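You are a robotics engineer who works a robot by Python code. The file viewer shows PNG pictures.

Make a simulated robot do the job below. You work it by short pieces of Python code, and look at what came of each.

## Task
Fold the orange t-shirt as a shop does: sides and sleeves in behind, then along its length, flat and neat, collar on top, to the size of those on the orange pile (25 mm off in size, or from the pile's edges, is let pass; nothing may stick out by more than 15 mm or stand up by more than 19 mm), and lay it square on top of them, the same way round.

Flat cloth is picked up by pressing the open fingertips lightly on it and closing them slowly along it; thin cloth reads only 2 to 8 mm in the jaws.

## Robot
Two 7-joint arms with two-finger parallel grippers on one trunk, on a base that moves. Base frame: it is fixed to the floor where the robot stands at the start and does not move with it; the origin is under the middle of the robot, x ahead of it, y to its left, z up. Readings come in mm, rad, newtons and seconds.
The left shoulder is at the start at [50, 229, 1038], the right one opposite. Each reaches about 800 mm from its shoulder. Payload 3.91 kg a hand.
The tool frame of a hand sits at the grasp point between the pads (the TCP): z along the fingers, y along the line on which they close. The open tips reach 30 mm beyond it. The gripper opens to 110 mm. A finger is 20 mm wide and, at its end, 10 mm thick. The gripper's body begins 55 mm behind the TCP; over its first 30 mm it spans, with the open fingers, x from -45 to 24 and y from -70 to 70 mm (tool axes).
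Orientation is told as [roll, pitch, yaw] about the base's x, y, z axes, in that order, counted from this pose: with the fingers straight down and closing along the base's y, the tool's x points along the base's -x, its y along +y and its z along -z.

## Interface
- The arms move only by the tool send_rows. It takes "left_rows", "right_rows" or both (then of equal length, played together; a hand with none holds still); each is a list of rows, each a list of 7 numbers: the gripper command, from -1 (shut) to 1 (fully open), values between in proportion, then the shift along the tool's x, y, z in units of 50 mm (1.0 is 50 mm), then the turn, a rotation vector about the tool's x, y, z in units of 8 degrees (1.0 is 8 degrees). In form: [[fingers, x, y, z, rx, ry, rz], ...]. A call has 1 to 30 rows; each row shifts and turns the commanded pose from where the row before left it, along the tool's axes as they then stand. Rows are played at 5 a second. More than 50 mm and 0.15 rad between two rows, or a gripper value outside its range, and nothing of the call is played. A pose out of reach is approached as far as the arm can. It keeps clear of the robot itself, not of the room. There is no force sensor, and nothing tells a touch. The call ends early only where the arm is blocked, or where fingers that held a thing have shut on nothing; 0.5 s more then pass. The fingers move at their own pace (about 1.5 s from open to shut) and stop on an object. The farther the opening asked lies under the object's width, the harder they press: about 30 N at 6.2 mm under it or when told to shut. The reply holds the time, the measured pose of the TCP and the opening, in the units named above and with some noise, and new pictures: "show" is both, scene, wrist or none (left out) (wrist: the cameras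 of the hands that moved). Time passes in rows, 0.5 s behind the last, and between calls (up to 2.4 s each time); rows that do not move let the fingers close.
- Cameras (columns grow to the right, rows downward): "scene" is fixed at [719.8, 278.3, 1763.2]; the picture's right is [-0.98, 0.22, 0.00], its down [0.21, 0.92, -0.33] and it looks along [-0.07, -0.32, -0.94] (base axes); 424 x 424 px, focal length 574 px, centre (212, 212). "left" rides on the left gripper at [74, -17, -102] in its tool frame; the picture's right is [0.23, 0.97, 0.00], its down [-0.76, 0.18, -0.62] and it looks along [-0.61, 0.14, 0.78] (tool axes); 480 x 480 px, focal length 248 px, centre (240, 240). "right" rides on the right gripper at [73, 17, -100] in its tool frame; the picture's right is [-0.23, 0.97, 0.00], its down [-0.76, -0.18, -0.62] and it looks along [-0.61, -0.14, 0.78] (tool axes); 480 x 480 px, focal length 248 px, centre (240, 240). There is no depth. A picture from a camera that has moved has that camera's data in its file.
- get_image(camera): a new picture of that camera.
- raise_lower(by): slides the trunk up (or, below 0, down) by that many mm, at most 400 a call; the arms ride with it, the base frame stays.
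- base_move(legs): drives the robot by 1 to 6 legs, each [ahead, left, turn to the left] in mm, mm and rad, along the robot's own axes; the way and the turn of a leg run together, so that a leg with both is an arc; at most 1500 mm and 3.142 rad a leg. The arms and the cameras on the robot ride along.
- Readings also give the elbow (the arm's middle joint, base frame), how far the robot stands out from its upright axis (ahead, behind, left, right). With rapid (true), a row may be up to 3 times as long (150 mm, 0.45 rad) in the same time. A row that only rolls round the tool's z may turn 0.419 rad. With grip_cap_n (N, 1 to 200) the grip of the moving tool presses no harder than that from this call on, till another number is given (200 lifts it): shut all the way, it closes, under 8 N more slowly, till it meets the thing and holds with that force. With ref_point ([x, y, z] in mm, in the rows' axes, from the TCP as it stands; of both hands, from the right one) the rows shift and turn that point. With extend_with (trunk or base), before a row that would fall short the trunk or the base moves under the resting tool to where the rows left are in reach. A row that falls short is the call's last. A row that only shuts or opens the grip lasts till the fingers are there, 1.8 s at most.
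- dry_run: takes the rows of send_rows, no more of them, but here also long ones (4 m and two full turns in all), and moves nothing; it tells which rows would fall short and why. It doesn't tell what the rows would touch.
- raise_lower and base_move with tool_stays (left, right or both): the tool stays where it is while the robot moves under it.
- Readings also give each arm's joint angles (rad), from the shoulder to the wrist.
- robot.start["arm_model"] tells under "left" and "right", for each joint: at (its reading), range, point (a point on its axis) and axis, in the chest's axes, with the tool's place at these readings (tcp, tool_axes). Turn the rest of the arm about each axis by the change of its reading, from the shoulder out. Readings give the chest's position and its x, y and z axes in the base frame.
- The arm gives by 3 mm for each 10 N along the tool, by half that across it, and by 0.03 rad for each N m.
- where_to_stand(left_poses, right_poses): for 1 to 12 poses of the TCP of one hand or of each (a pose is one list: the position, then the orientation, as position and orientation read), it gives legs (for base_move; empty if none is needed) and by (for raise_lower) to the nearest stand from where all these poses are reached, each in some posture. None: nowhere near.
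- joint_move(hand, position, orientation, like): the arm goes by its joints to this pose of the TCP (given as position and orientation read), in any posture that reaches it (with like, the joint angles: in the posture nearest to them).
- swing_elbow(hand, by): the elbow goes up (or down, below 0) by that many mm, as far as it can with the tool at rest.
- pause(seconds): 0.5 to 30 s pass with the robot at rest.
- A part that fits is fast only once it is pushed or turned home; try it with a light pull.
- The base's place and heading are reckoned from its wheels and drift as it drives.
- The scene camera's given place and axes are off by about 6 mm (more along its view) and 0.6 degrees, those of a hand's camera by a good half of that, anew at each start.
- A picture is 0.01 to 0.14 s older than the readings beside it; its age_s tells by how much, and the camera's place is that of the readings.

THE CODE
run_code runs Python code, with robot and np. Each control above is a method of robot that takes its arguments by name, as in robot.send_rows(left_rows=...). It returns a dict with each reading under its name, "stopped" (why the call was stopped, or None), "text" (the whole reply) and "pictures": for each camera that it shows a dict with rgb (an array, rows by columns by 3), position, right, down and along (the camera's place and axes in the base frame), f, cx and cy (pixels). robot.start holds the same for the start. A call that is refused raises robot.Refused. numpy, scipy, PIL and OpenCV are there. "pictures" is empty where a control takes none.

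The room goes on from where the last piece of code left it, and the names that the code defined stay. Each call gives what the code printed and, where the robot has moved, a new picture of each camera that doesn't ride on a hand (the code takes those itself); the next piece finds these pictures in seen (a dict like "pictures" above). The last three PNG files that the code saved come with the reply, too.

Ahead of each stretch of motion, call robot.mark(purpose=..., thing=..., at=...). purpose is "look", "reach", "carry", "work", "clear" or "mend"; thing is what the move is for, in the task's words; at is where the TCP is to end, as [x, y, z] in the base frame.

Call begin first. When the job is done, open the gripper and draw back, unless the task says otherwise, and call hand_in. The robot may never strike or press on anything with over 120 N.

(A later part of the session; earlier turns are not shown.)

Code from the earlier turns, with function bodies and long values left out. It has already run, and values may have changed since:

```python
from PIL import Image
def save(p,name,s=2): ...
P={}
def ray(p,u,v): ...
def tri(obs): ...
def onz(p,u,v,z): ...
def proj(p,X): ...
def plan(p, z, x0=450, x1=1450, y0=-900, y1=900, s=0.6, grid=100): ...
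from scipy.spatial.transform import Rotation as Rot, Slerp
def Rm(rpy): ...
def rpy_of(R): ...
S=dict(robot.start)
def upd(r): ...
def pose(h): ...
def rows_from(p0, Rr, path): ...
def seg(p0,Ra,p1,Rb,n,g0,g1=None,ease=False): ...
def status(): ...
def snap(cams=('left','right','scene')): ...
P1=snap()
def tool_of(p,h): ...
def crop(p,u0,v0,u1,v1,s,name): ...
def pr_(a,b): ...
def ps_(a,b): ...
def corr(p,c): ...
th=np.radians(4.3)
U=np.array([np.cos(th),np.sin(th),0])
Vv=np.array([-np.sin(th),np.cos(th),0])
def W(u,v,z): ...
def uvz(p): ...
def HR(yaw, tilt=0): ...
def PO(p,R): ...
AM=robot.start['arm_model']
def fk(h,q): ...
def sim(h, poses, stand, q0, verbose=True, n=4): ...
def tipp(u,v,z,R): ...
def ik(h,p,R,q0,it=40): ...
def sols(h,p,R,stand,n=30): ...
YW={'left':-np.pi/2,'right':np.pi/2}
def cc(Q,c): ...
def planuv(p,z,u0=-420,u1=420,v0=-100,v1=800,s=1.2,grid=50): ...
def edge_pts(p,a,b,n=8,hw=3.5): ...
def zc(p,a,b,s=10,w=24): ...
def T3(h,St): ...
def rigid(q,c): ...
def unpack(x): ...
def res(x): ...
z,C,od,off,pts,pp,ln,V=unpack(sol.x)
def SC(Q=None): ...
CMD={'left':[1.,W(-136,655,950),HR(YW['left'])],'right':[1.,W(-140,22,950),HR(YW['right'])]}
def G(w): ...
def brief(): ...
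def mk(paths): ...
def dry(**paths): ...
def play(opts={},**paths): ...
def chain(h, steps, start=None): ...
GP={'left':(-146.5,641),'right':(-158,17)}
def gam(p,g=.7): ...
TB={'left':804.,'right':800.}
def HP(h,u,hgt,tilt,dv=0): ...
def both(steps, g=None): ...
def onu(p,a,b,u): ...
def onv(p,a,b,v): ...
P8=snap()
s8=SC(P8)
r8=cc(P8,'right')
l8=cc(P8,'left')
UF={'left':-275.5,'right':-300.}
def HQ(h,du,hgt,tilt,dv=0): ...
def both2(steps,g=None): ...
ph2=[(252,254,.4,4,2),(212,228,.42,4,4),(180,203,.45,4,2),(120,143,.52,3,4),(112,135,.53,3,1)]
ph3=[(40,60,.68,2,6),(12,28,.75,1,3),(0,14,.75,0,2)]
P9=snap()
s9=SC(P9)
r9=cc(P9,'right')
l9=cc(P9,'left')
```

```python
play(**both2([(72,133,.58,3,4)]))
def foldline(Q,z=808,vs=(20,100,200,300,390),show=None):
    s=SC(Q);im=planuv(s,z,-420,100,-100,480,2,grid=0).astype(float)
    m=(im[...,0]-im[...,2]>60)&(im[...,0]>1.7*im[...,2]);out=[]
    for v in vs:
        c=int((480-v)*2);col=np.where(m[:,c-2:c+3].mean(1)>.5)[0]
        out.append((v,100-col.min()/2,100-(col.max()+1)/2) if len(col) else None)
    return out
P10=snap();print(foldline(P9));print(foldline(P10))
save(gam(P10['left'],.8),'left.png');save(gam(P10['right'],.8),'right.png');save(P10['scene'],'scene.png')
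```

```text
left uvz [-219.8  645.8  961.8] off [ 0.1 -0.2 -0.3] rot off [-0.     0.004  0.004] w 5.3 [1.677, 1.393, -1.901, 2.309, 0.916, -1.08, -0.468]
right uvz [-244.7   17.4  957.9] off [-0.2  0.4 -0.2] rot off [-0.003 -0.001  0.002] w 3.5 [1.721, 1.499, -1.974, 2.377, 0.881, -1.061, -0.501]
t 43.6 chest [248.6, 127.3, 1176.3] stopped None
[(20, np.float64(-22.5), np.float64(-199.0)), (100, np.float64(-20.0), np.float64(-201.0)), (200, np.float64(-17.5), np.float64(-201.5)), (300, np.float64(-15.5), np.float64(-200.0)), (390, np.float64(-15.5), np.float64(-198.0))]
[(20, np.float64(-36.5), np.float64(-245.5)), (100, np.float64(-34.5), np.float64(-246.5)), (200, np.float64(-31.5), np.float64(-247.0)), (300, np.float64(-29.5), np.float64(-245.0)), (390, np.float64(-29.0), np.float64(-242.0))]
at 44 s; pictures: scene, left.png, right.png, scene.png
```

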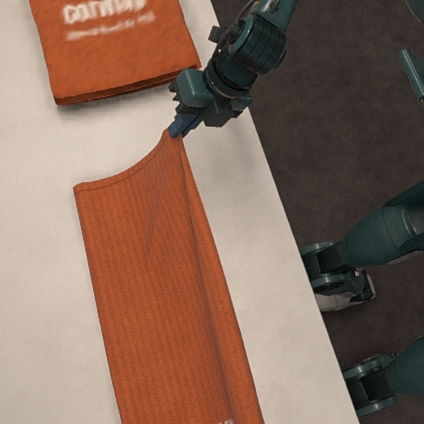

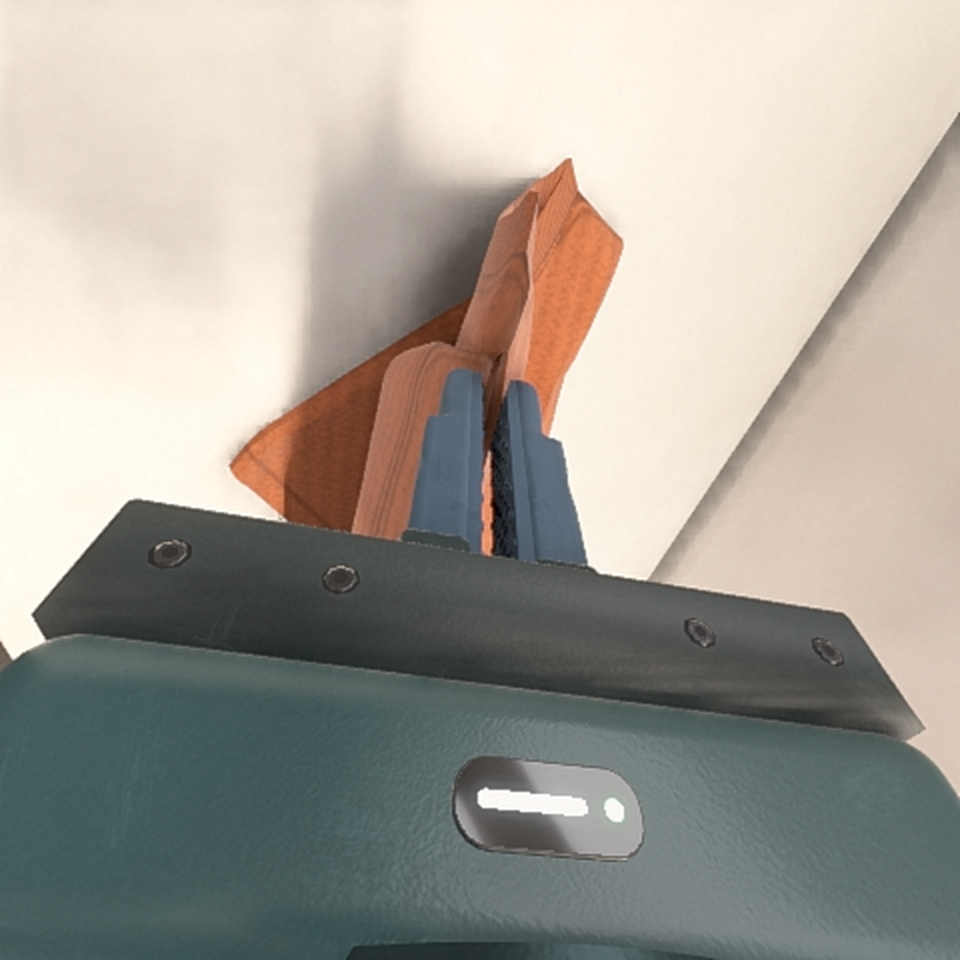

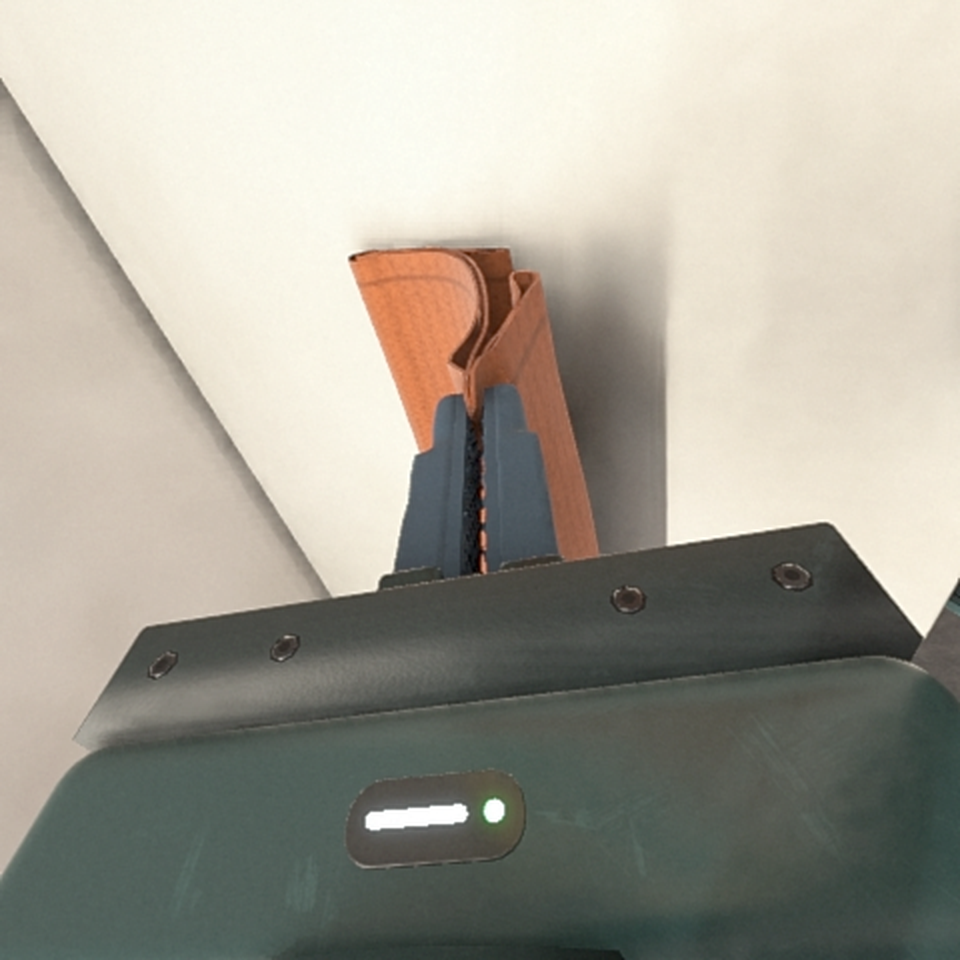

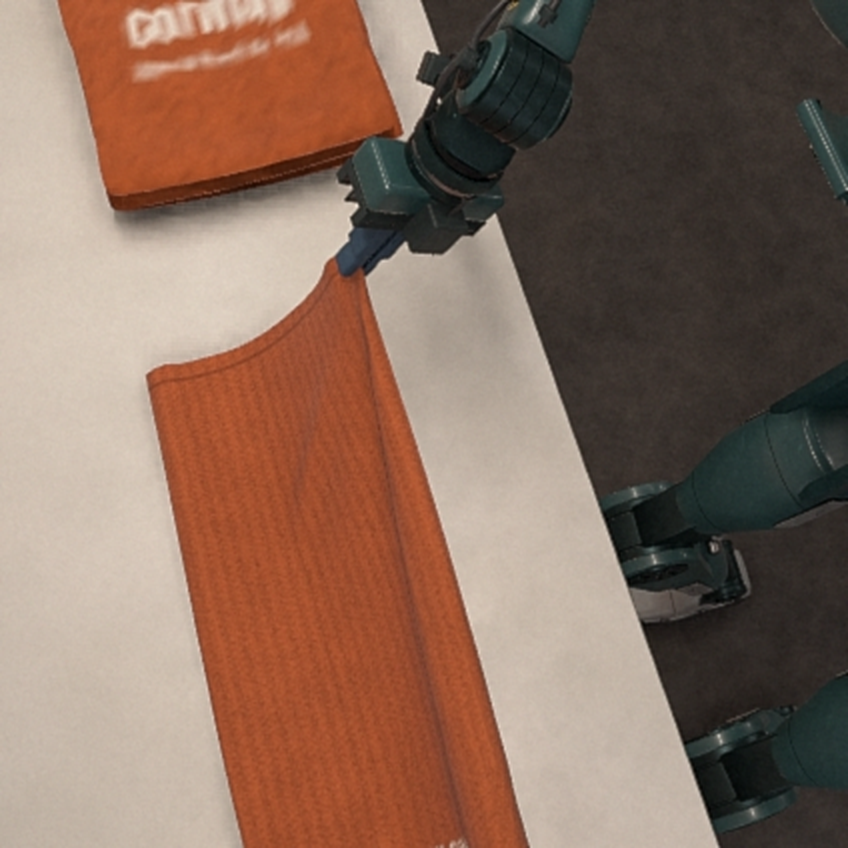

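```python
r10=cc(P10,'right');l10=cc(P10,'left');s10=SC(P10)
print('r fold',uvz(onz(r10,349/2,258/2,806)),'flap corner',uvz(onz(r10,510/2,248/2,803)))
print('l fold',uvz(onz(l10,623/2,242/2,812)),uvz(onz(l10,565/2,372/2,812)),'tip',uvz(onz(l10,230/2,466/2,807)))
print('fcol',uvz(onz(l10,570/2,158/2,830)))
for a,b in[(146,375),(200,360),(250,342),(290,310),(328,262)]:print(uvz(onv(s10,a/2,b/2,1)).round(0))
```

```text
r fold [-40.909   4.625 806.   ] flap corner [-162.999    6.031  803.   ]
l fold [-21.953 664.96  812.   ] [-31.483 574.694 812.   ] tip [-256.472  533.2    807.   ]
fcol [-101.136  703.191  830.   ]
[-34.   1. 794.]
[-84.   1. 795.]
[-132.    1.  805.]
[-173.    1.  846.]
[-213.    1.  913.]
at 44 s; pictures: none, as the robot has not moved
```

```python
UF={'left':-276.,'right':-297.}
play(**both2([(66,82,.64,3,3),(40,56,.69,2,3),(12,27,.75,1,3),(0,14,.75,0,2)]))
P11=snap();print(foldline(P11))
save(gam(P11['left'],.8),'left.png');save(gam(P11['right'],.8),'right.png');save(P11['scene'],'scene.png')
```

```text
left uvz [-296.5  643.2  839.2] off [-0.1  0.2 -0.8] rot off [ 0.    -0.002  0.002] w 5.3 [1.19, 1.415, -2.098, 2.365, -0.101, -0.939, 0.141]
right uvz [-317.9   20.   835.2] off [-0.4 -0.  -0.8] rot off [-0.002 -0.002 -0.002] w 3.5 [1.251, 1.484, -2.231, 2.386, -0.201, -0.906, 0.18]
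t 46.9 chest [248.5, 127.4, 1176.3] stopped None
[(20, np.float64(-42.0), np.float64(-289.5)), (100, np.float64(-38.5), np.float64(-307.5)), (200, np.float64(-34.5), np.float64(-310.0)), (300, np.float64(-31.0), np.float64(-310.0)), (390, np.float64(-31.5), np.float64(-305.5))]
at 47 s; pictures: scene, left.png, right.png, scene.png
```

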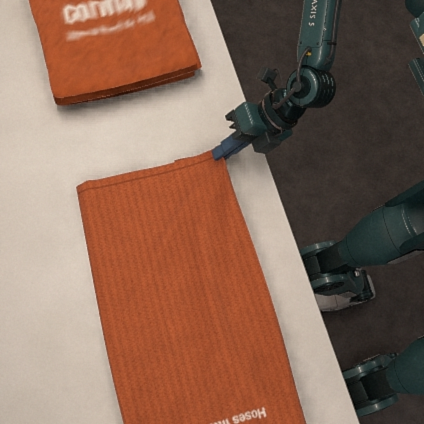

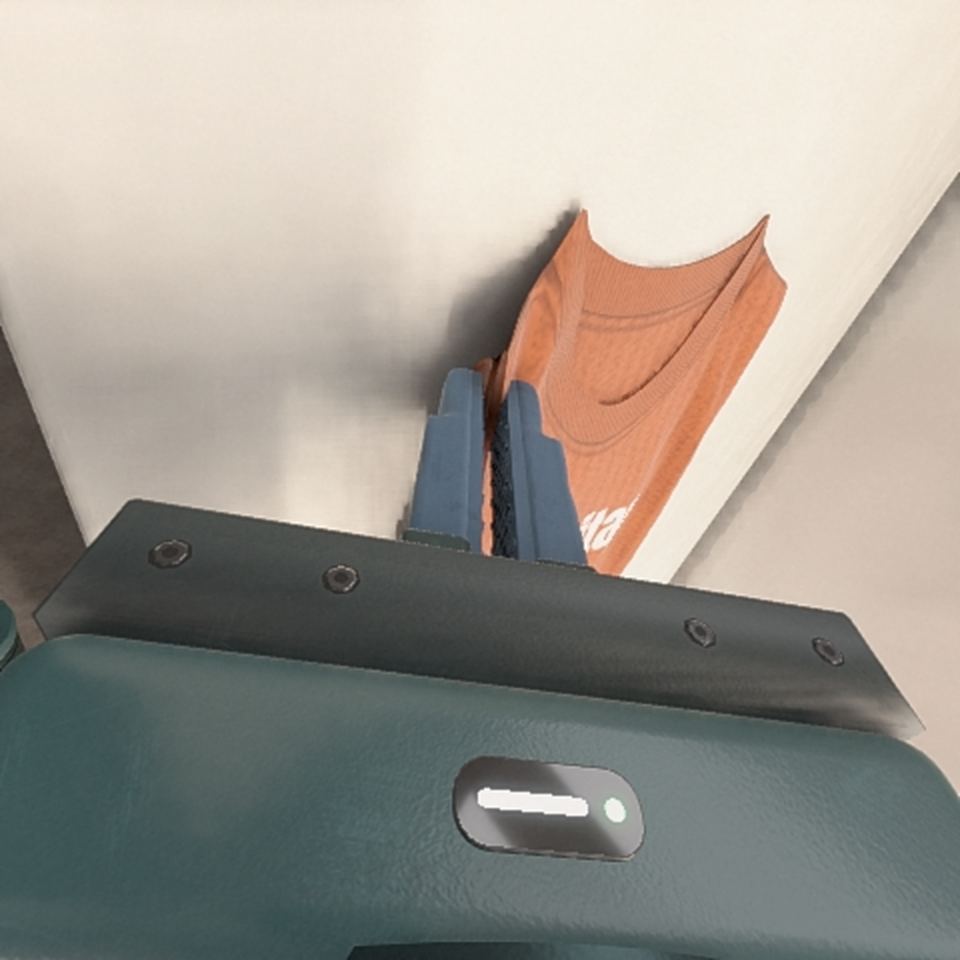

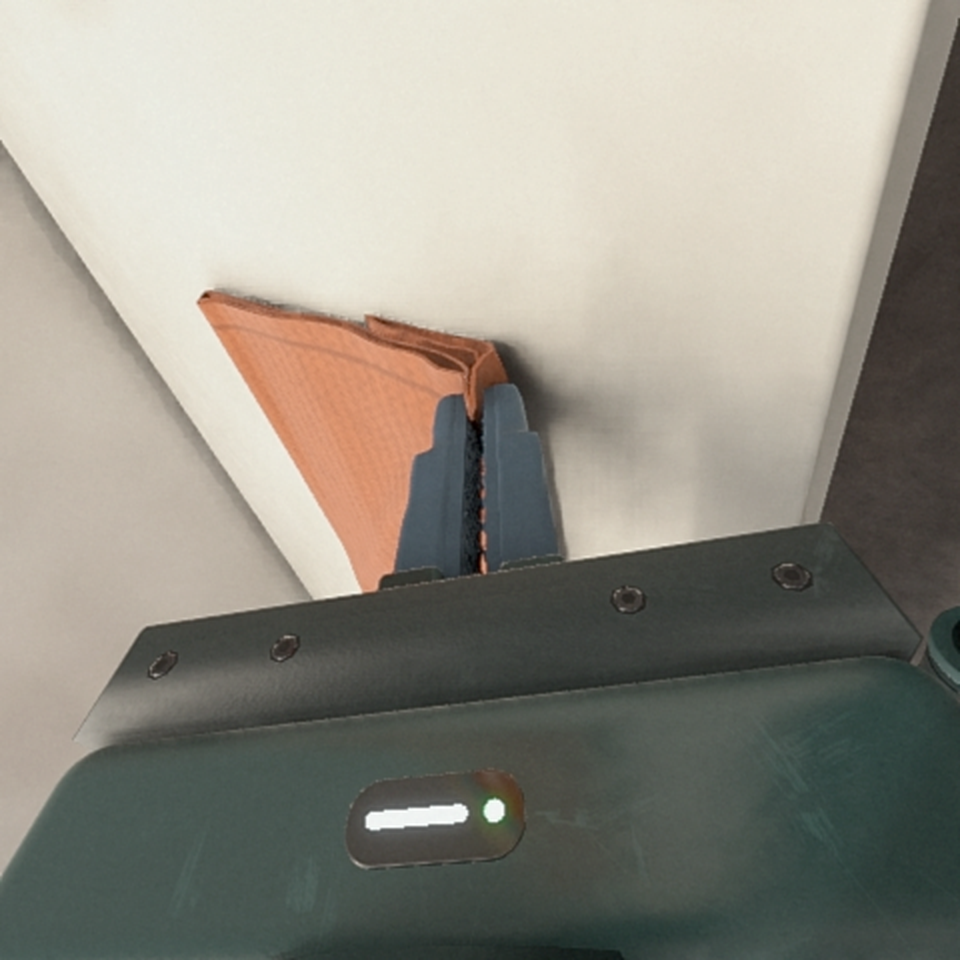

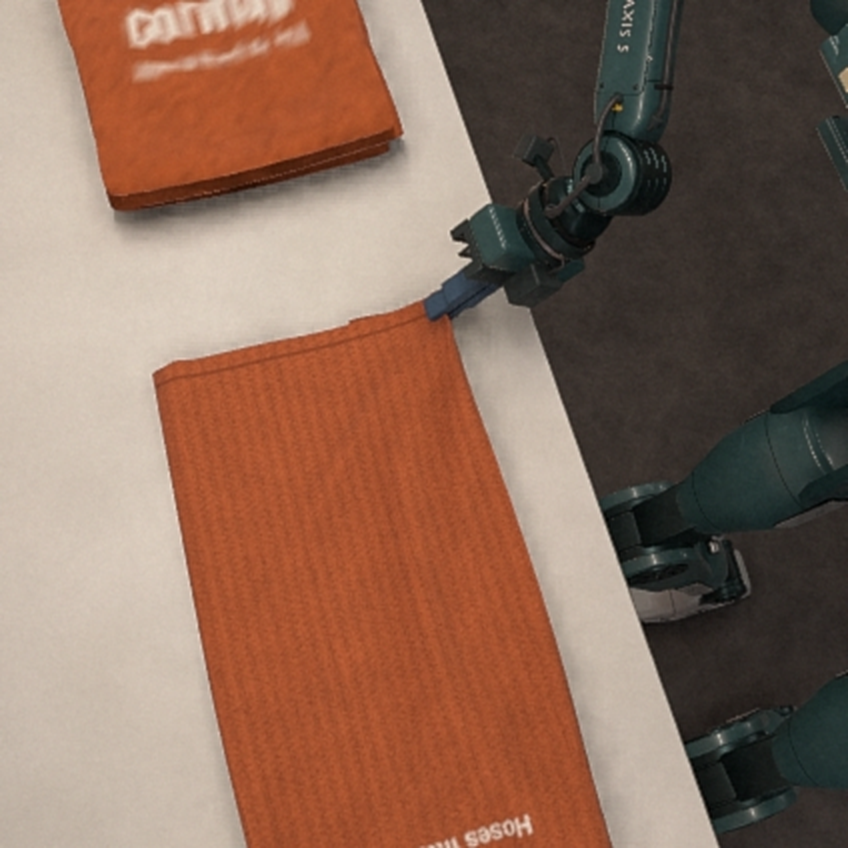

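```python
r11=cc(P11,'right');l11=cc(P11,'left');s11=SC(P11)
for a,b in[(787,286),(768,213),(584,208),(700,440),(625,570)]:print(uvz(onz(l11,a/2,b/2,812)).round(0))
Image.fromarray(np.hstack([planuv(l11,812,-380,60,380,740,1.6),planuv(s11,808,-380,60,-50,480,1.6)])).save('plan.png')
crop(gam(P11['left']),220,90,410,300,4,'left.png')
```

```text
[-15. 665. 812.]
[-110.  702.  812.]
[-250.  698.  812.]
[ -3. 544. 812.]
[  8. 383. 812.]
at 47 s; pictures: plan.png, left.png
```

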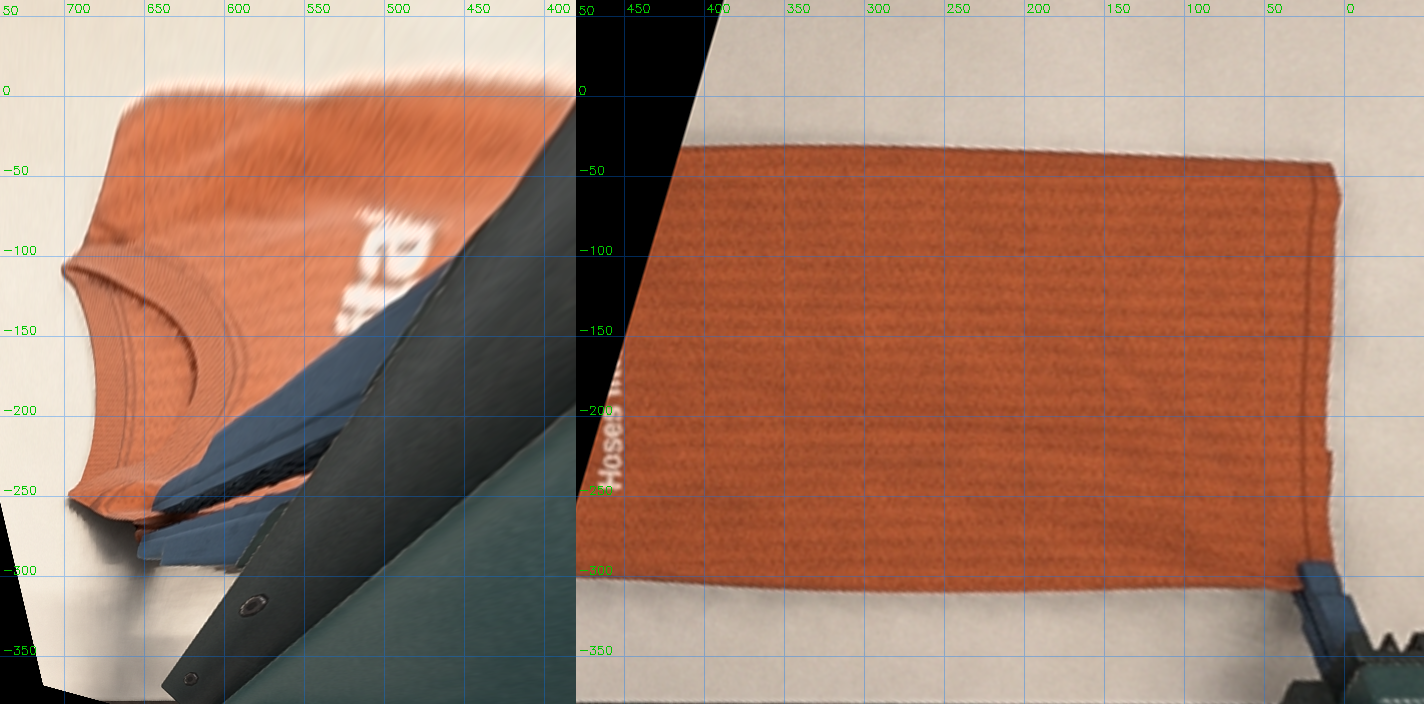

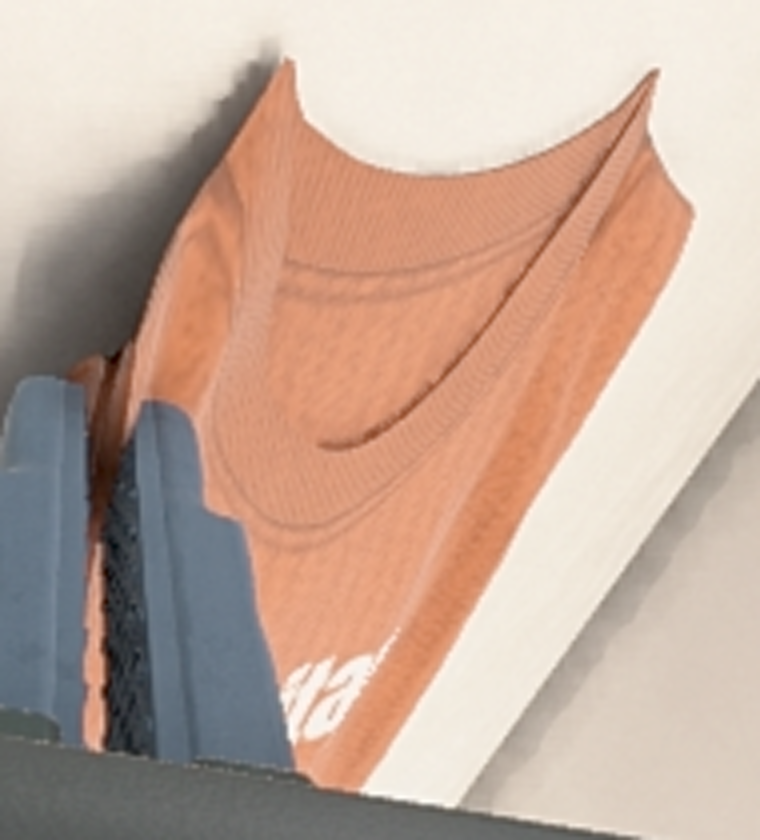

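```python
crop(gam(P['right']),20,235,130,325,9,'r0.png');crop(gam(P1['right']),40,100,150,215,8,'r1.png')
```

```text
at 47 s; pictures: r0.png, r1.png
```

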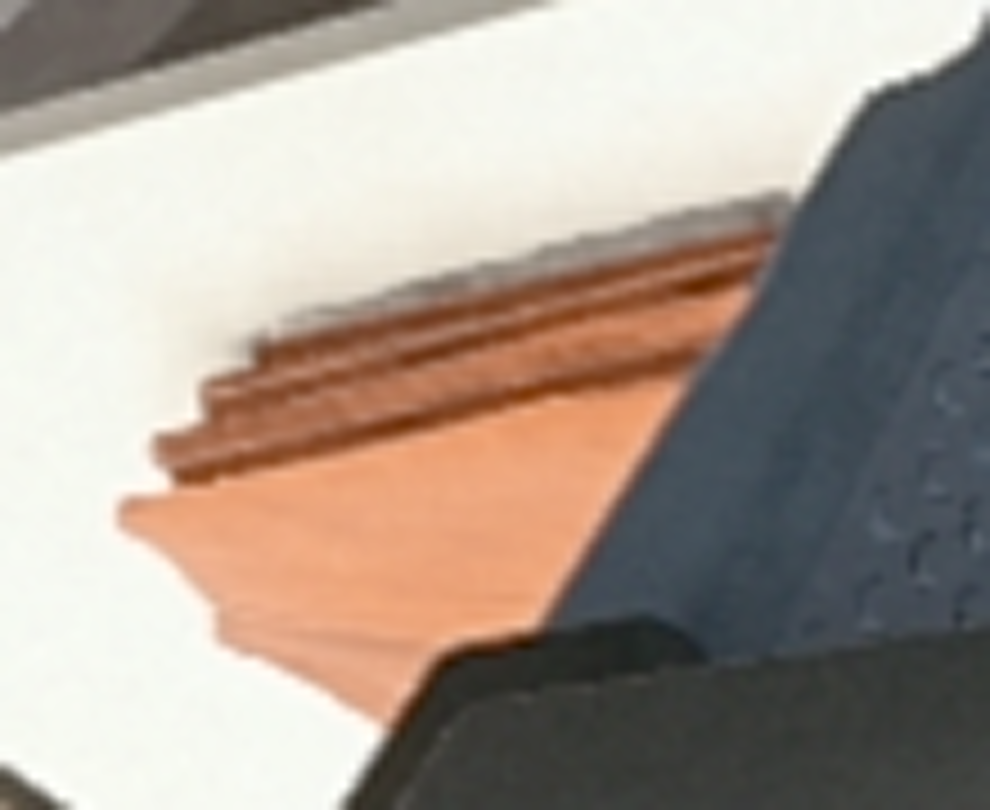

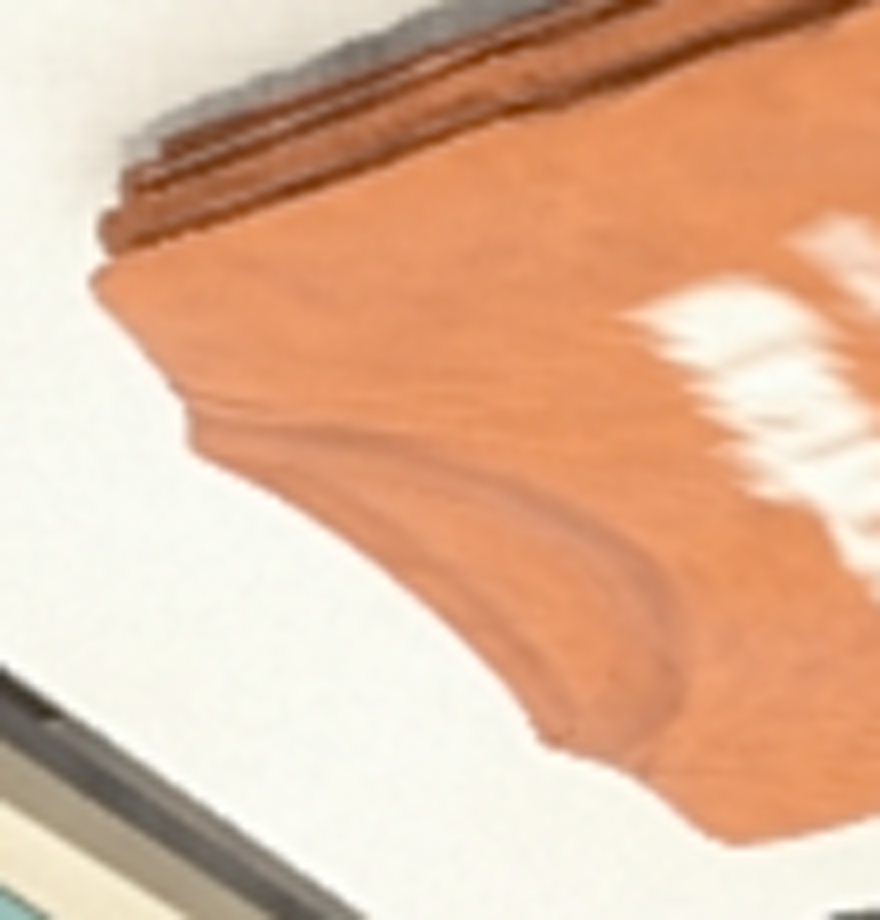

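```python
for nm,a,b in[('top sh corner',(117,508),(90,280)),('collar tip',(216,640),(188,450)),('hem corner',(153,443),(98,215)),('low sh',(203,387),(122,175)),('low hem',(256,346),(162,138))]:
    x,e=tri([(V['r0'],20+a[0]/9,235+a[1]/9),(V['r1'],40+b[0]/8,100+b[1]/8)]);print(nm,uvz(x).round(0),e)
```

```text
top sh corner [-311. -471.  851.] [0.2, 0.2]
collar tip [-251. -505.  840.] [0.2, 0.2]
hem corner [-319. -463.  837.] [0.4, 0.4]
low sh [-318. -465.  816.] [0.1, 0.1]
low hem [-319. -454.  806.] [0.3, 0.3]
at 47 s; pictures: none, as the robot has not moved
```

```python
def PR(h,uc,vc,ztip,ang,tilt=0,half=92,near='left'):
    # pair pose: ang = turn of the pair about z; tilt>0: the hands lean toward the collar-to-fold direction after the turn
    Rz=Rot.from_euler('z',ang).as_matrix()
    R=Rz@Rot.from_rotvec(U*tilt).as_matrix()@HR(0 if h==near else np.pi)
    d=Rz@U*(-half if h==near else half)
    return W(uc,vc,ztip)+d-R[:,2]*30,R
def segdist(a,b,c,d):
    t=np.linspace(0,1,12);A=a+t[:,None]*(b-a);B=c+t[:,None]*(d-c);return np.linalg.norm(A[:,None]-B[None],axis=2).min()
def simpair(ws,stand,q0s,near='left',verbose=True):
    Rb=Rot.from_euler('z',stand[2]).as_matrix();c=np.array([stand[0],stand[1],stand[3]]);q=dict(q0s);worst=[0,9,999]
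    for w in ws:
        pts={};txt=''
        for h in q:
            p,R=PR(h,*w,near=near);rg=np.array(AM[h]['range'])
            for k in range(2):q[h],e,pt=ik(h,Rb.T@(p-c),Rb.T@R,q[h],25)
            m=np.minimum(q[h]-rg[:,0],rg[:,1]-q[h]);pts[h]=pt;txt+=' | %s e%.0f m%.2f j%d q4 %.2f q7 %.2f'%(h[0],e,m.min(),m.argmin()+1,q[h][3],q[h][6]);worst[0]=max(worst[0],e);worst[1]=min(worst[1],m.min())
        dd=segdist(pts['left'][3],pts['left'][5],pts['right'][3],pts['right'][5]);worst[2]=min(worst[2],dd)
        if verbose:print(np.round(w,2),txt,'d %.0f'%dd)
    return q,np.round(worst,2)
print(PR('left',-172,333,1000,-np.pi,.5)[1][:,2]@Vv)
b=W(-640,338,0);st=(b[0],b[1],th,1176)
q0={'left':np.array([1.5,.4,-1.7,1.8,1.5,-1.45,1.4]),'right':np.array([1.5,0,-1.66,.9,1.57,-1.46,-2.27])}
ws=[(-172,333,900,0),(-172,333,805,0),(-172,310,950,0),(-180,280,1100,0),(-200,280,1170,0),(-240,300,1210,-.5),(-250,330,1210,-1.2),(-250,338,1210,-1.9),(-250,338,1210,-2.5)]
q1,w=simpair(ws,st,q0);print(w)
lay=[(-177,-500,1205,-np.pi,.2),(-177,-420,1110,-np.pi,.35),(-177,-300,990,-np.pi,.55),(-177,-174,865,-np.pi,.75),(-177,-120,900,-np.pi,.75)]
for hd in(0,-.4,-.65):
  for vb in(-250,-150,-50):
    b=W(-620,vb,0);print(hd,vb,simpair(lay,(b[0],b[1],th+hd,1176),q1,verbose=False)[1])
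```

```text
-0.47942553860420306
[-172  333  900    0]  | l e0 m0.58 j6 q4 1.82 q7 1.56 | r e0 m0.46 j2 q4 0.96 q7 -2.24 d 138
[-172  333  805    0]  | l e0 m0.64 j2 q4 1.72 q7 1.54 | r e0 m0.39 j2 q4 0.80 q7 -2.31 d 132
[-172  310  950    0]  | l e0 m0.54 j6 q4 1.78 q7 1.57 | r e0 m0.49 j6 q4 1.05 q7 -2.23 d 138
[-180  280 1100    0]  | l e0 m0.41 j6 q4 1.61 q7 1.51 | r e0 m0.32 j6 q4 1.04 q7 -2.30 d 131
[-200  280 1170    0]  | l e0 m0.36 j6 q4 1.54 q7 1.47 | r e0 m0.26 j6 q4 1.00 q7 -2.32 d 130
[-240.   300.  1210.    -0.5]  | l e0 m0.30 j6 q4 1.70 q7 0.98 | r e0 m0.27 j6 q4 1.23 q7 -1.75 d 180
[-250.   330.  1210.    -1.2]  | l e0 m0.27 j6 q4 1.73 q7 0.09 | r e0 m0.32 j6 q4 1.51 q7 -0.92 d 184
[-250.   338.  1210.    -1.9]  | l e0 m0.25 j6 q4 1.52 q7 -0.80 | r e0 m0.35 j6 q4 1.73 q7 -0.06 d 184
[-250.   338.  1210.    -2.5]  | l e0 m0.26 j6 q4 1.26 q7 -1.51 | r e0 m0.37 j6 q4 1.82 q7 0.71 d 184
[  0.02   0.25 130.3 ]
0 -250 [113.11   0.   127.86]
0 -150 [205.09   0.   118.77]
0 -50 [304.8    0.   135.43]
-0.4 -250 [237.72   0.   140.88]
-0.4 -150 [176.74   0.    78.84]
-0.4 -50 [174.94   0.   144.82]
-0.65 -250 [314.4    0.   173.08]
-0.65 -150 [206.11   0.   151.76]
-0.65 -50 [179.24   0.   103.66]
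at 47 s; pictures: none, as the robot has not moved
```

```python
for hd,ub,vb,cz in[(0,-600,-280,1176),(-.4,-620,-150,1176),(-.3,-600,-220,1220)]:
    b=W(ub,vb,0);print(hd,vb,simpair(lay,(b[0],b[1],th+hd,cz),q1)[1])
```

```text
[-177.   -500.   1205.     -3.14    0.2 ]  | l e73 m0.00 j2 q4 0.48 q7 -2.17 | r e0 m0.16 j6 q4 1.95 q7 1.05 d 146
[-177.   -420.   1110.     -3.14    0.35]  | l e0 m0.30 j2 q4 0.89 q7 -2.12 | r e0 m0.36 j6 q4 2.03 q7 1.35 d 151
[-177.   -300.    990.     -3.14    0.55]  | l e0 m0.81 j7 q4 1.45 q7 -2.19 | r e0 m0.28 j2 q4 1.72 q7 1.61 d 150
[-177.   -174.    865.     -3.14    0.75]  | l e0 m0.29 j7 q4 1.42 q7 -2.71 | r e68 m0.00 j2 q4 1.16 q7 1.60 d 148
[-177.   -120.    900.     -3.14    0.75]  | l e0 m0.26 j7 q4 1.44 q7 -2.74 | r e128 m0.00 j2 q4 1.20 q7 1.62 d 176
0 -280 [128.29   0.   146.48]
[-177.   -500.   1205.     -3.14    0.2 ]  | l e85 m0.01 j2 q4 0.13 q7 -2.15 | r e0 m0.25 j6 q4 1.52 q7 0.45 d 149
[-177.   -420.   1110.     -3.14    0.35]  | l e44 m0.00 j4 q4 0.03 q7 -2.33 | r e0 m0.40 j6 q4 1.76 q7 0.82 d 124
[-177.   -300.    990.     -3.14    0.55]  | l e177 m0.00 j4 q4 0.03 q7 -2.67 | r e0 m0.26 j2 q4 1.67 q7 1.23 d 79
[-177.   -174.    865.     -3.14    0.75]  | l e0 m0.46 j6 q4 1.70 q7 -2.46 | r e66 m0.00 j2 q4 1.31 q7 1.33 d 155
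[-177.   -120.    900.     -3.14    0.75]  | l e0 m0.52 j6 q4 1.78 q7 -2.41 | r e126 m0.00 j2 q4 1.38 q7 1.37 d 204
-0.4 -150 [176.74   0.    78.84]
[-177.   -500.   1205.     -3.14    0.2 ]  | l e19 m0.00 j2 q4 0.20 q7 -2.18 | r e0 m0.32 j6 q4 1.83 q7 0.78 d 146
[-177.   -420.   1110.     -3.14    0.35]  | l e0 m0.61 j2 q4 1.20 q7 -1.85 | r e0 m0.46 j6 q4 1.93 q7 1.13 d 174
[-177.   -300.    990.     -3.14    0.55]  | l e0 m0.83 j4 q4 1.68 q7 -1.94 | r e0 m0.17 j2 q4 1.65 q7 1.46 d 172
[-177.   -174.    865.     -3.14    0.75]  | l e0 m0.40 j7 q4 1.65 q7 -2.61 | r e104 m0.00 j2 q4 1.26 q7 1.41 d 203
[-177.   -120.    900.     -3.14    0.75]  | l e0 m0.32 j7 q4 1.70 q7 -2.68 | r e166 m0.00 j6 q4 1.34 q7 1.45 d 233
-0.3 -220 [165.53   0.   146.13]
at 47 s; pictures: none, as the robot has not moved
```

```python
def laypath(t0,t1):
    return [(-177,-495,1200,-np.pi,t0),(-177,-420,1110,-np.pi,t0),(-177,-300,990,-np.pi,(t0+t1)/2),(-177,-174,865,-np.pi,t1),(-177,-140,885,-np.pi,t1)]
qL={'left':np.array([2.2,.1,-1.9,1.1,2.1,-1.6,-2.1]),'right':np.array([2.3,.6,-1.8,1.9,2.2,-1.7,1.0])}
out=[]
for hd in(.3,.15,0,-.15):
  for vb in(-260,-220,-180,-140):
    for cz in(1176,):
      b=W(-600,vb,0);w=simpair(laypath(.6,.65),(b[0],b[1],th+hd,cz),qL,verbose=False)[1];print(hd,vb,cz,w)
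```

```text
0.3 -260 1176 [106.61   0.    73.5 ]
0.3 -220 1176 [141.94   0.    86.39]
0.3 -180 1176 [179.07   0.    95.76]
0.3 -140 1176 [217.58   0.    86.02]
0.15 -260 1176 [54.37  0.   93.23]
0.15 -220 1176 [ 88.74   0.   107.32]
0.15 -180 1176 [125.36   0.   117.23]
0.15 -140 1176 [163.71   0.   125.43]
0 -260 1176 [ 56.56   0.   131.32]
0 -220 1176 [ 38.08   0.   127.81]
0 -180 1176 [ 73.19   0.   132.12]
0 -140 1176 [110.52   0.   140.93]
-0.15 -260 1176 [111.25   0.   157.04]
-0.15 -220 1176 [ 65.66   0.   145.68]
-0.15 -180 1176 [ 25.24   0.   144.94]
-0.15 -140 1176 [ 60.49   0.   151.25]
at 47 s; pictures: none, as the robot has not moved
```

```python
mid={'left':(W(-250,590,1010),HR(-np.pi/2+.25,0.05)),'right':(W(-230,90,1010),HR(np.pi/2+.35,0.05))}
pth={}
for h in('left','right'):
    pth[h]=chain(h,[(G(22),*HQ(h,0,18,.75),3),(None,None,None,1),(None,*HQ(h,-22,22,.75),2),(None,*HQ(h,-45,36,.75),2),(G(34),*HQ(h,-45,100,.55),3),(G(58),*mid[h],6,True)])
dry(**pth)
robot.mark(purpose='clear',thing='orange t-shirt',at=[float(a) for a in mid['left'][0]])
play(**pth)
P12=snap();print(foldline(P12))
save(gam(P12['left'],.8),'left.png');save(gam(P12['right'],.8),'right.png')
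Image.fromarray(np.hstack([planuv(cc(P12,'left'),812,-380,60,380,740,1.6),planuv(SC(P12),808,-380,60,-50,480,1.6)])).save('plan.png')
```

```text
left hand would fall short: row 9, 10, 11, 12, 13, 14, 15, 16, 17 (row 9: joint 4 at its end (1 is at the shoulder); short by 24.0 mm and 0.07 rad; another posture of the arm reaches the last pose; with extend_with the robot looks for a place from which the rows are in reach)
right hand would fall short: row 8, 9, 10, 11, 12, 13, 14, 15, 16, 17 (row 8: joint 4 at its end (1 is at the shoulder); short by 5.0 mm and 0.0 rad; another posture of the arm reaches the last pose; with extend_with the robot looks for a place from which the rows are in reach)
left uvz [-340.6  643.8  860.4] off [ -90.6   53.8 -149.6] rot off [ 0.152 -0.687 -0.233] w 22.3 [1.14, 1.555, -2.117, 2.512, -0.19, -0.965, 0.119]
right uvz [-359.1   19.2  854.3] off [-129.1  -70.8 -155.7] rot off [ 0.188 -0.681 -0.332] w 22.3 [1.199, 1.63, -2.248, 2.512, -0.288, -0.909, 0.145]
t 49.1 chest [248.4, 127.4, 1176.3] stopped None
[(20, np.float64(-42.0), np.float64(-312.0)), (100, np.float64(-38.5), np.float64(-310.0)), (200, np.float64(-34.5), np.float64(-310.5)), (300, np.float64(-31.0), np.float64(-310.5)), (390, np.float64(-31.0), np.float64(-306.0))]
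at 49 s; pictures: scene, left.png, right.png, plan.png
```

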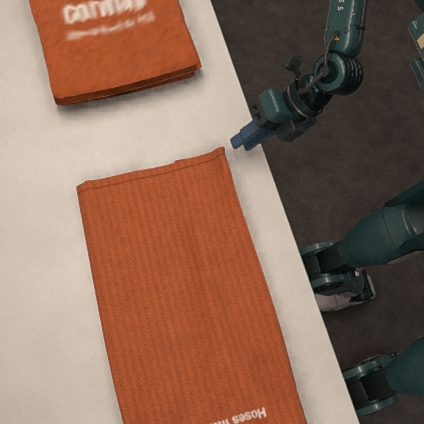

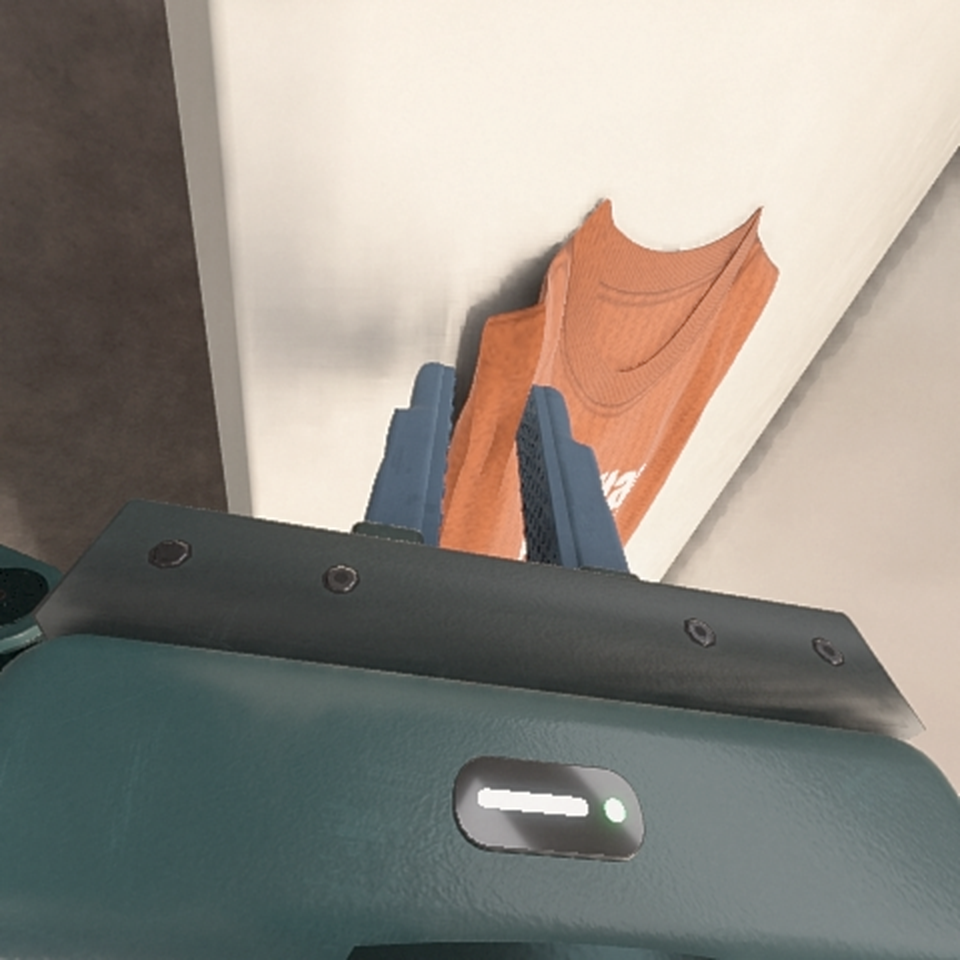

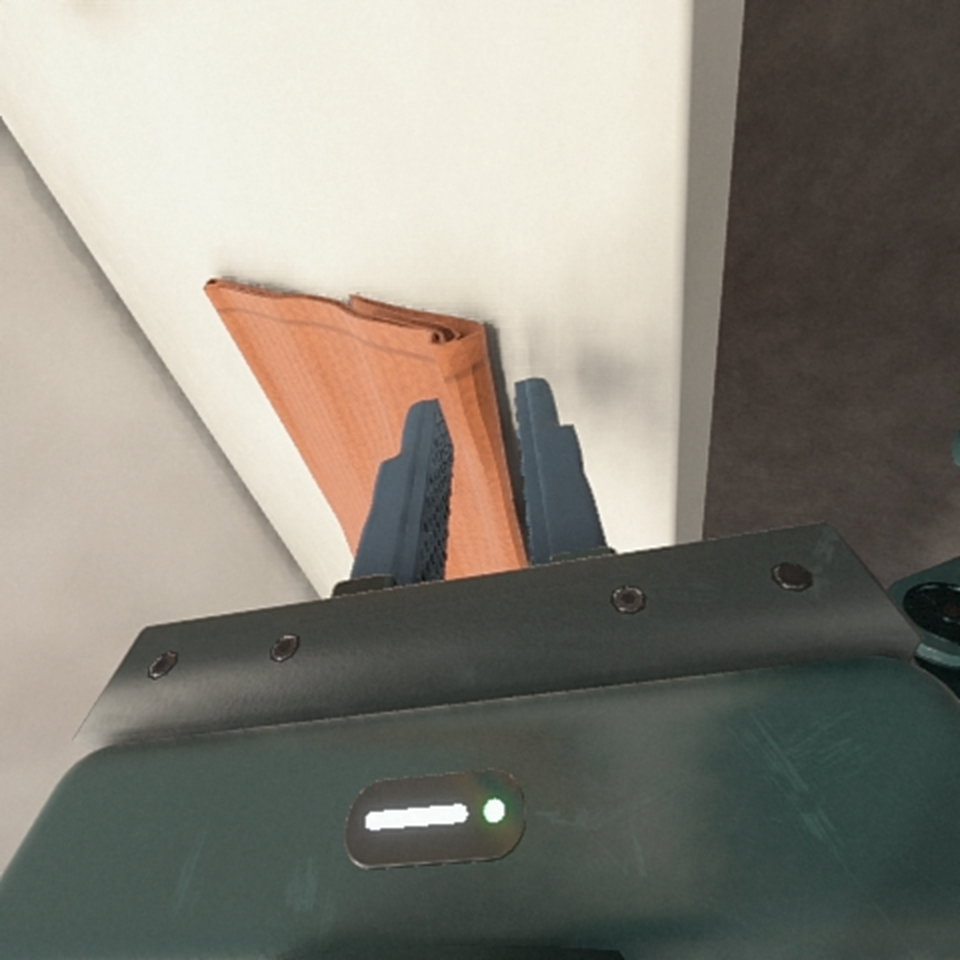

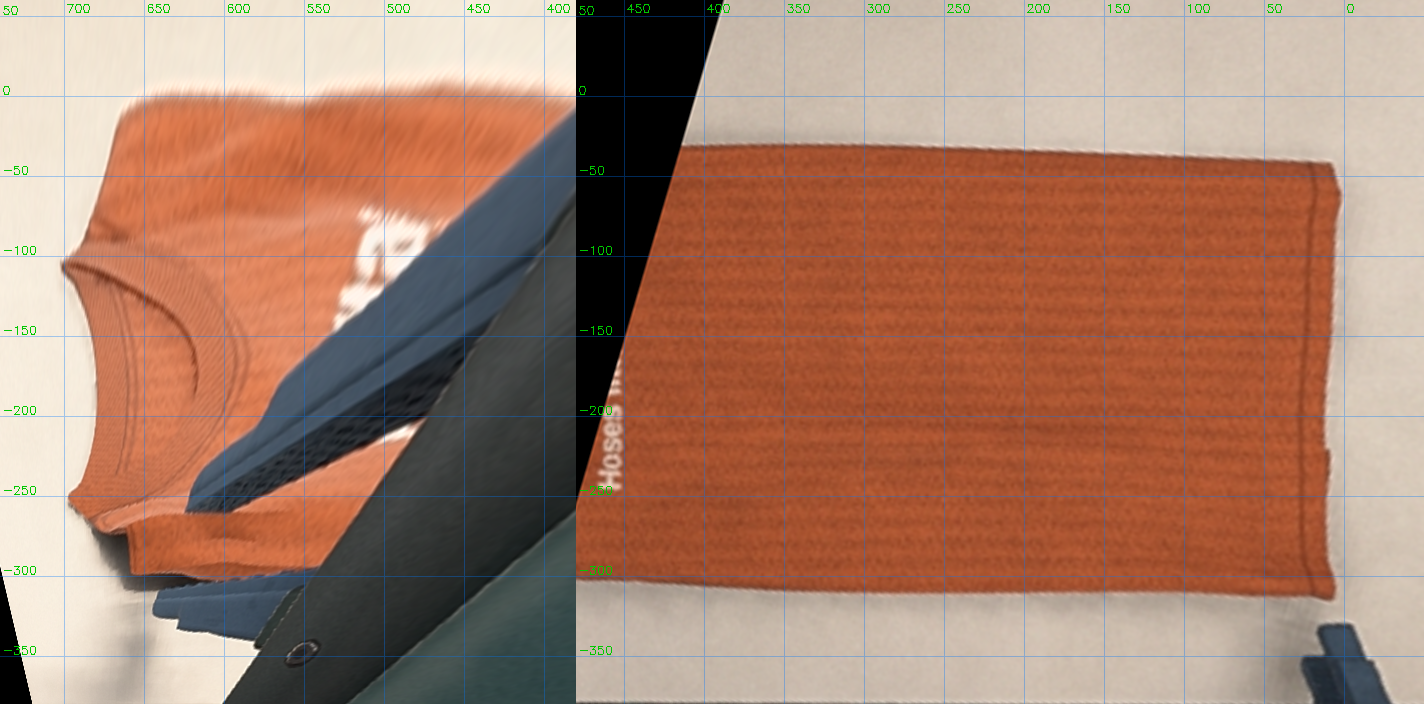

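```python
def sync():
    for h in('left','right'):
        p,R=pose(h);CMD[h]=[CMD[h][0],p,R]
def go(opts={},**paths):
    r=robot.dry_run(**mk(paths))
    if 'every row is in reach' not in r['text']:print('NOT PLAYED:',r['text']);return None
    return play(opts,**paths)
sync();CMD['left'][0]=CMD['right'][0]=G(22)
pth={h:chain(h,[(G(28),*HQ(h,-35,68,.58),2),(G(38),*HQ(h,-10,115,.35),2),(G(58),*mid[h],4)]) for h in('left','right')}
if go(**pth):
    P12=snap();print(foldline(P12))
    save(gam(P12['left'],.8),'left.png');save(gam(P12['right'],.8),'right.png')
    Image.fromarray(np.hstack([planuv(cc(P12,'left'),812,-380,60,380,740,1.6),planuv(SC(P12),808,-380,60,-50,480,1.6)])).save('plan.png')
```

```text
NOT PLAYED: left hand would fall short: row 1, 2, 3, 4, 5, 6, 7, 8 (row 1: joint 4 at its end (1 is at the shoulder); short by 21.0 mm and 0.087 rad; another posture of the arm reaches the last pose; with extend_with the robot looks for a place from which the rows are in reach)
right hand would fall short: row 1, 2, 3, 4, 5, 6, 7, 8 (row 1: joint 4 at its end (1 is at the shoulder); short by 20.0 mm and 0.087 rad; another posture of the arm reaches the last pose; with extend_with the robot looks for a place from which the rows are in reach)
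at 49 s; pictures: scene
```

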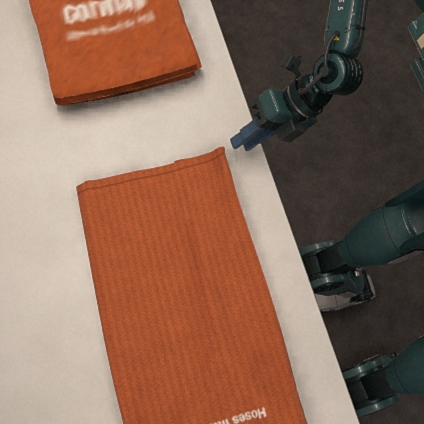

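```python
for h in('left','right'):
    p,R,ax,pt=fk(h,S[h+'_joint angles']);print(h,np.linalg.norm(pt[5]-pt[1]),pt[5]-pt[1])
for cand in [[(-28,50,.66,2),(5,85,.45,2),(25,130,.2,2)],[(-24,44,.66,2),(10,75,.45,2),(30,125,.2,2)]]:
    pth={h:chain(h,[(G(28+8*i),*HQ(h,a,b_,t),n) for i,(a,b_,t,n) in enumerate(cand)]+[(G(58),*mid[h],3)]) for h in('left','right')}
    print(robot.dry_run(**mk(pth))['text'])
    c=np.array(S['chest position'])
    for h,sg in(('left',1),('right',-1)):
        sh=c+U*50+Vv*229*sg;print([int(np.linalg.norm(p-R[:,2]*190-sh)) for g,p,R in [CMD[h]]+pth[h]])
```

```text
left 227.05367055723735 [ 120.212   76.409 -176.817]
right 227.10718652382403 [ 101.367  -89.014 -182.699]
left hand would fall short: row 1, 2 (row 1: joint 4 at its end (1 is at the shoulder); short by 13.0 mm and 0.052 rad; another posture of the arm reaches the last pose; with extend_with the robot looks for a place from which the rows are in reach)
right hand would fall short: row 1, 2, 3, 4, 5, 6, 7, 8, 9 (row 1: joint 4 at its end (1 is at the shoulder); short by 10.0 mm and 0.035 rad; another posture of the arm reaches the last pose; with extend_with the robot looks for a place from which the rows are in reach)
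[227, 225, 225, 234, 252, 276, 306, 313, 321, 332]
[227, 222, 219, 224, 240, 261, 290, 307, 328, 352]
every row is in reach
[227, 228, 232, 241, 260, 282, 312, 316, 323, 332]
[227, 225, 226, 232, 248, 268, 295, 311, 330, 352]
at 49 s; pictures: scene
```

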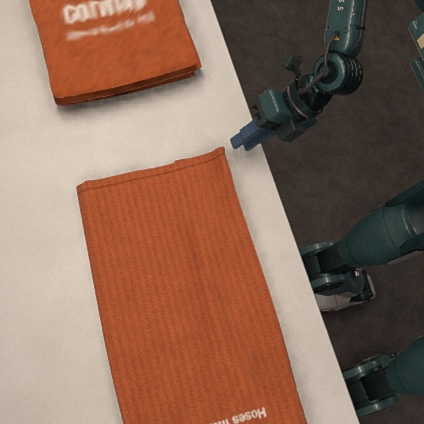

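```python
robot.mark(purpose='reach',thing='orange t-shirt',at=[float(a) for a in W(-264,333,840)])
if go(**pth):
    P12=snap();print(foldline(P12))
    save(gam(P12['left'],.8),'left.png');save(gam(P12['right'],.8),'right.png')
    Image.fromarray(np.hstack([planuv(cc(P12,'left'),812,-380,60,380,740,1.6),planuv(SC(P12),808,-380,60,-50,480,1.6)])).save('plan.png')
```

```text
left uvz [-251.2  589.1 1012.1] off [-1.2 -0.9  2.1] rot off [ 0.001 -0.    -0.004] w 58.2 [1.73, 1.101, -1.663, 2.126, 1.616, -1.55, -0.304]
right uvz [-230.    90.7 1011.3] off [-0.   0.7  1.3] rot off [-0.003  0.001  0.002] w 58.4 [1.634, 1.049, -1.559, 2.044, 1.587, -1.59, -0.927]
t 51.4 chest [248.3, 127.4, 1175.7] stopped None
[(20, np.float64(-42.0), np.float64(-311.5)), (100, np.float64(-38.5), np.float64(-310.0)), (200, np.float64(-34.5), np.float64(-310.5)), (300, np.float64(-31.0), np.float64(-310.5)), (390, np.float64(-31.0), np.float64(-306.0))]
at 51 s; pictures: scene, left.png, right.png, plan.png
```

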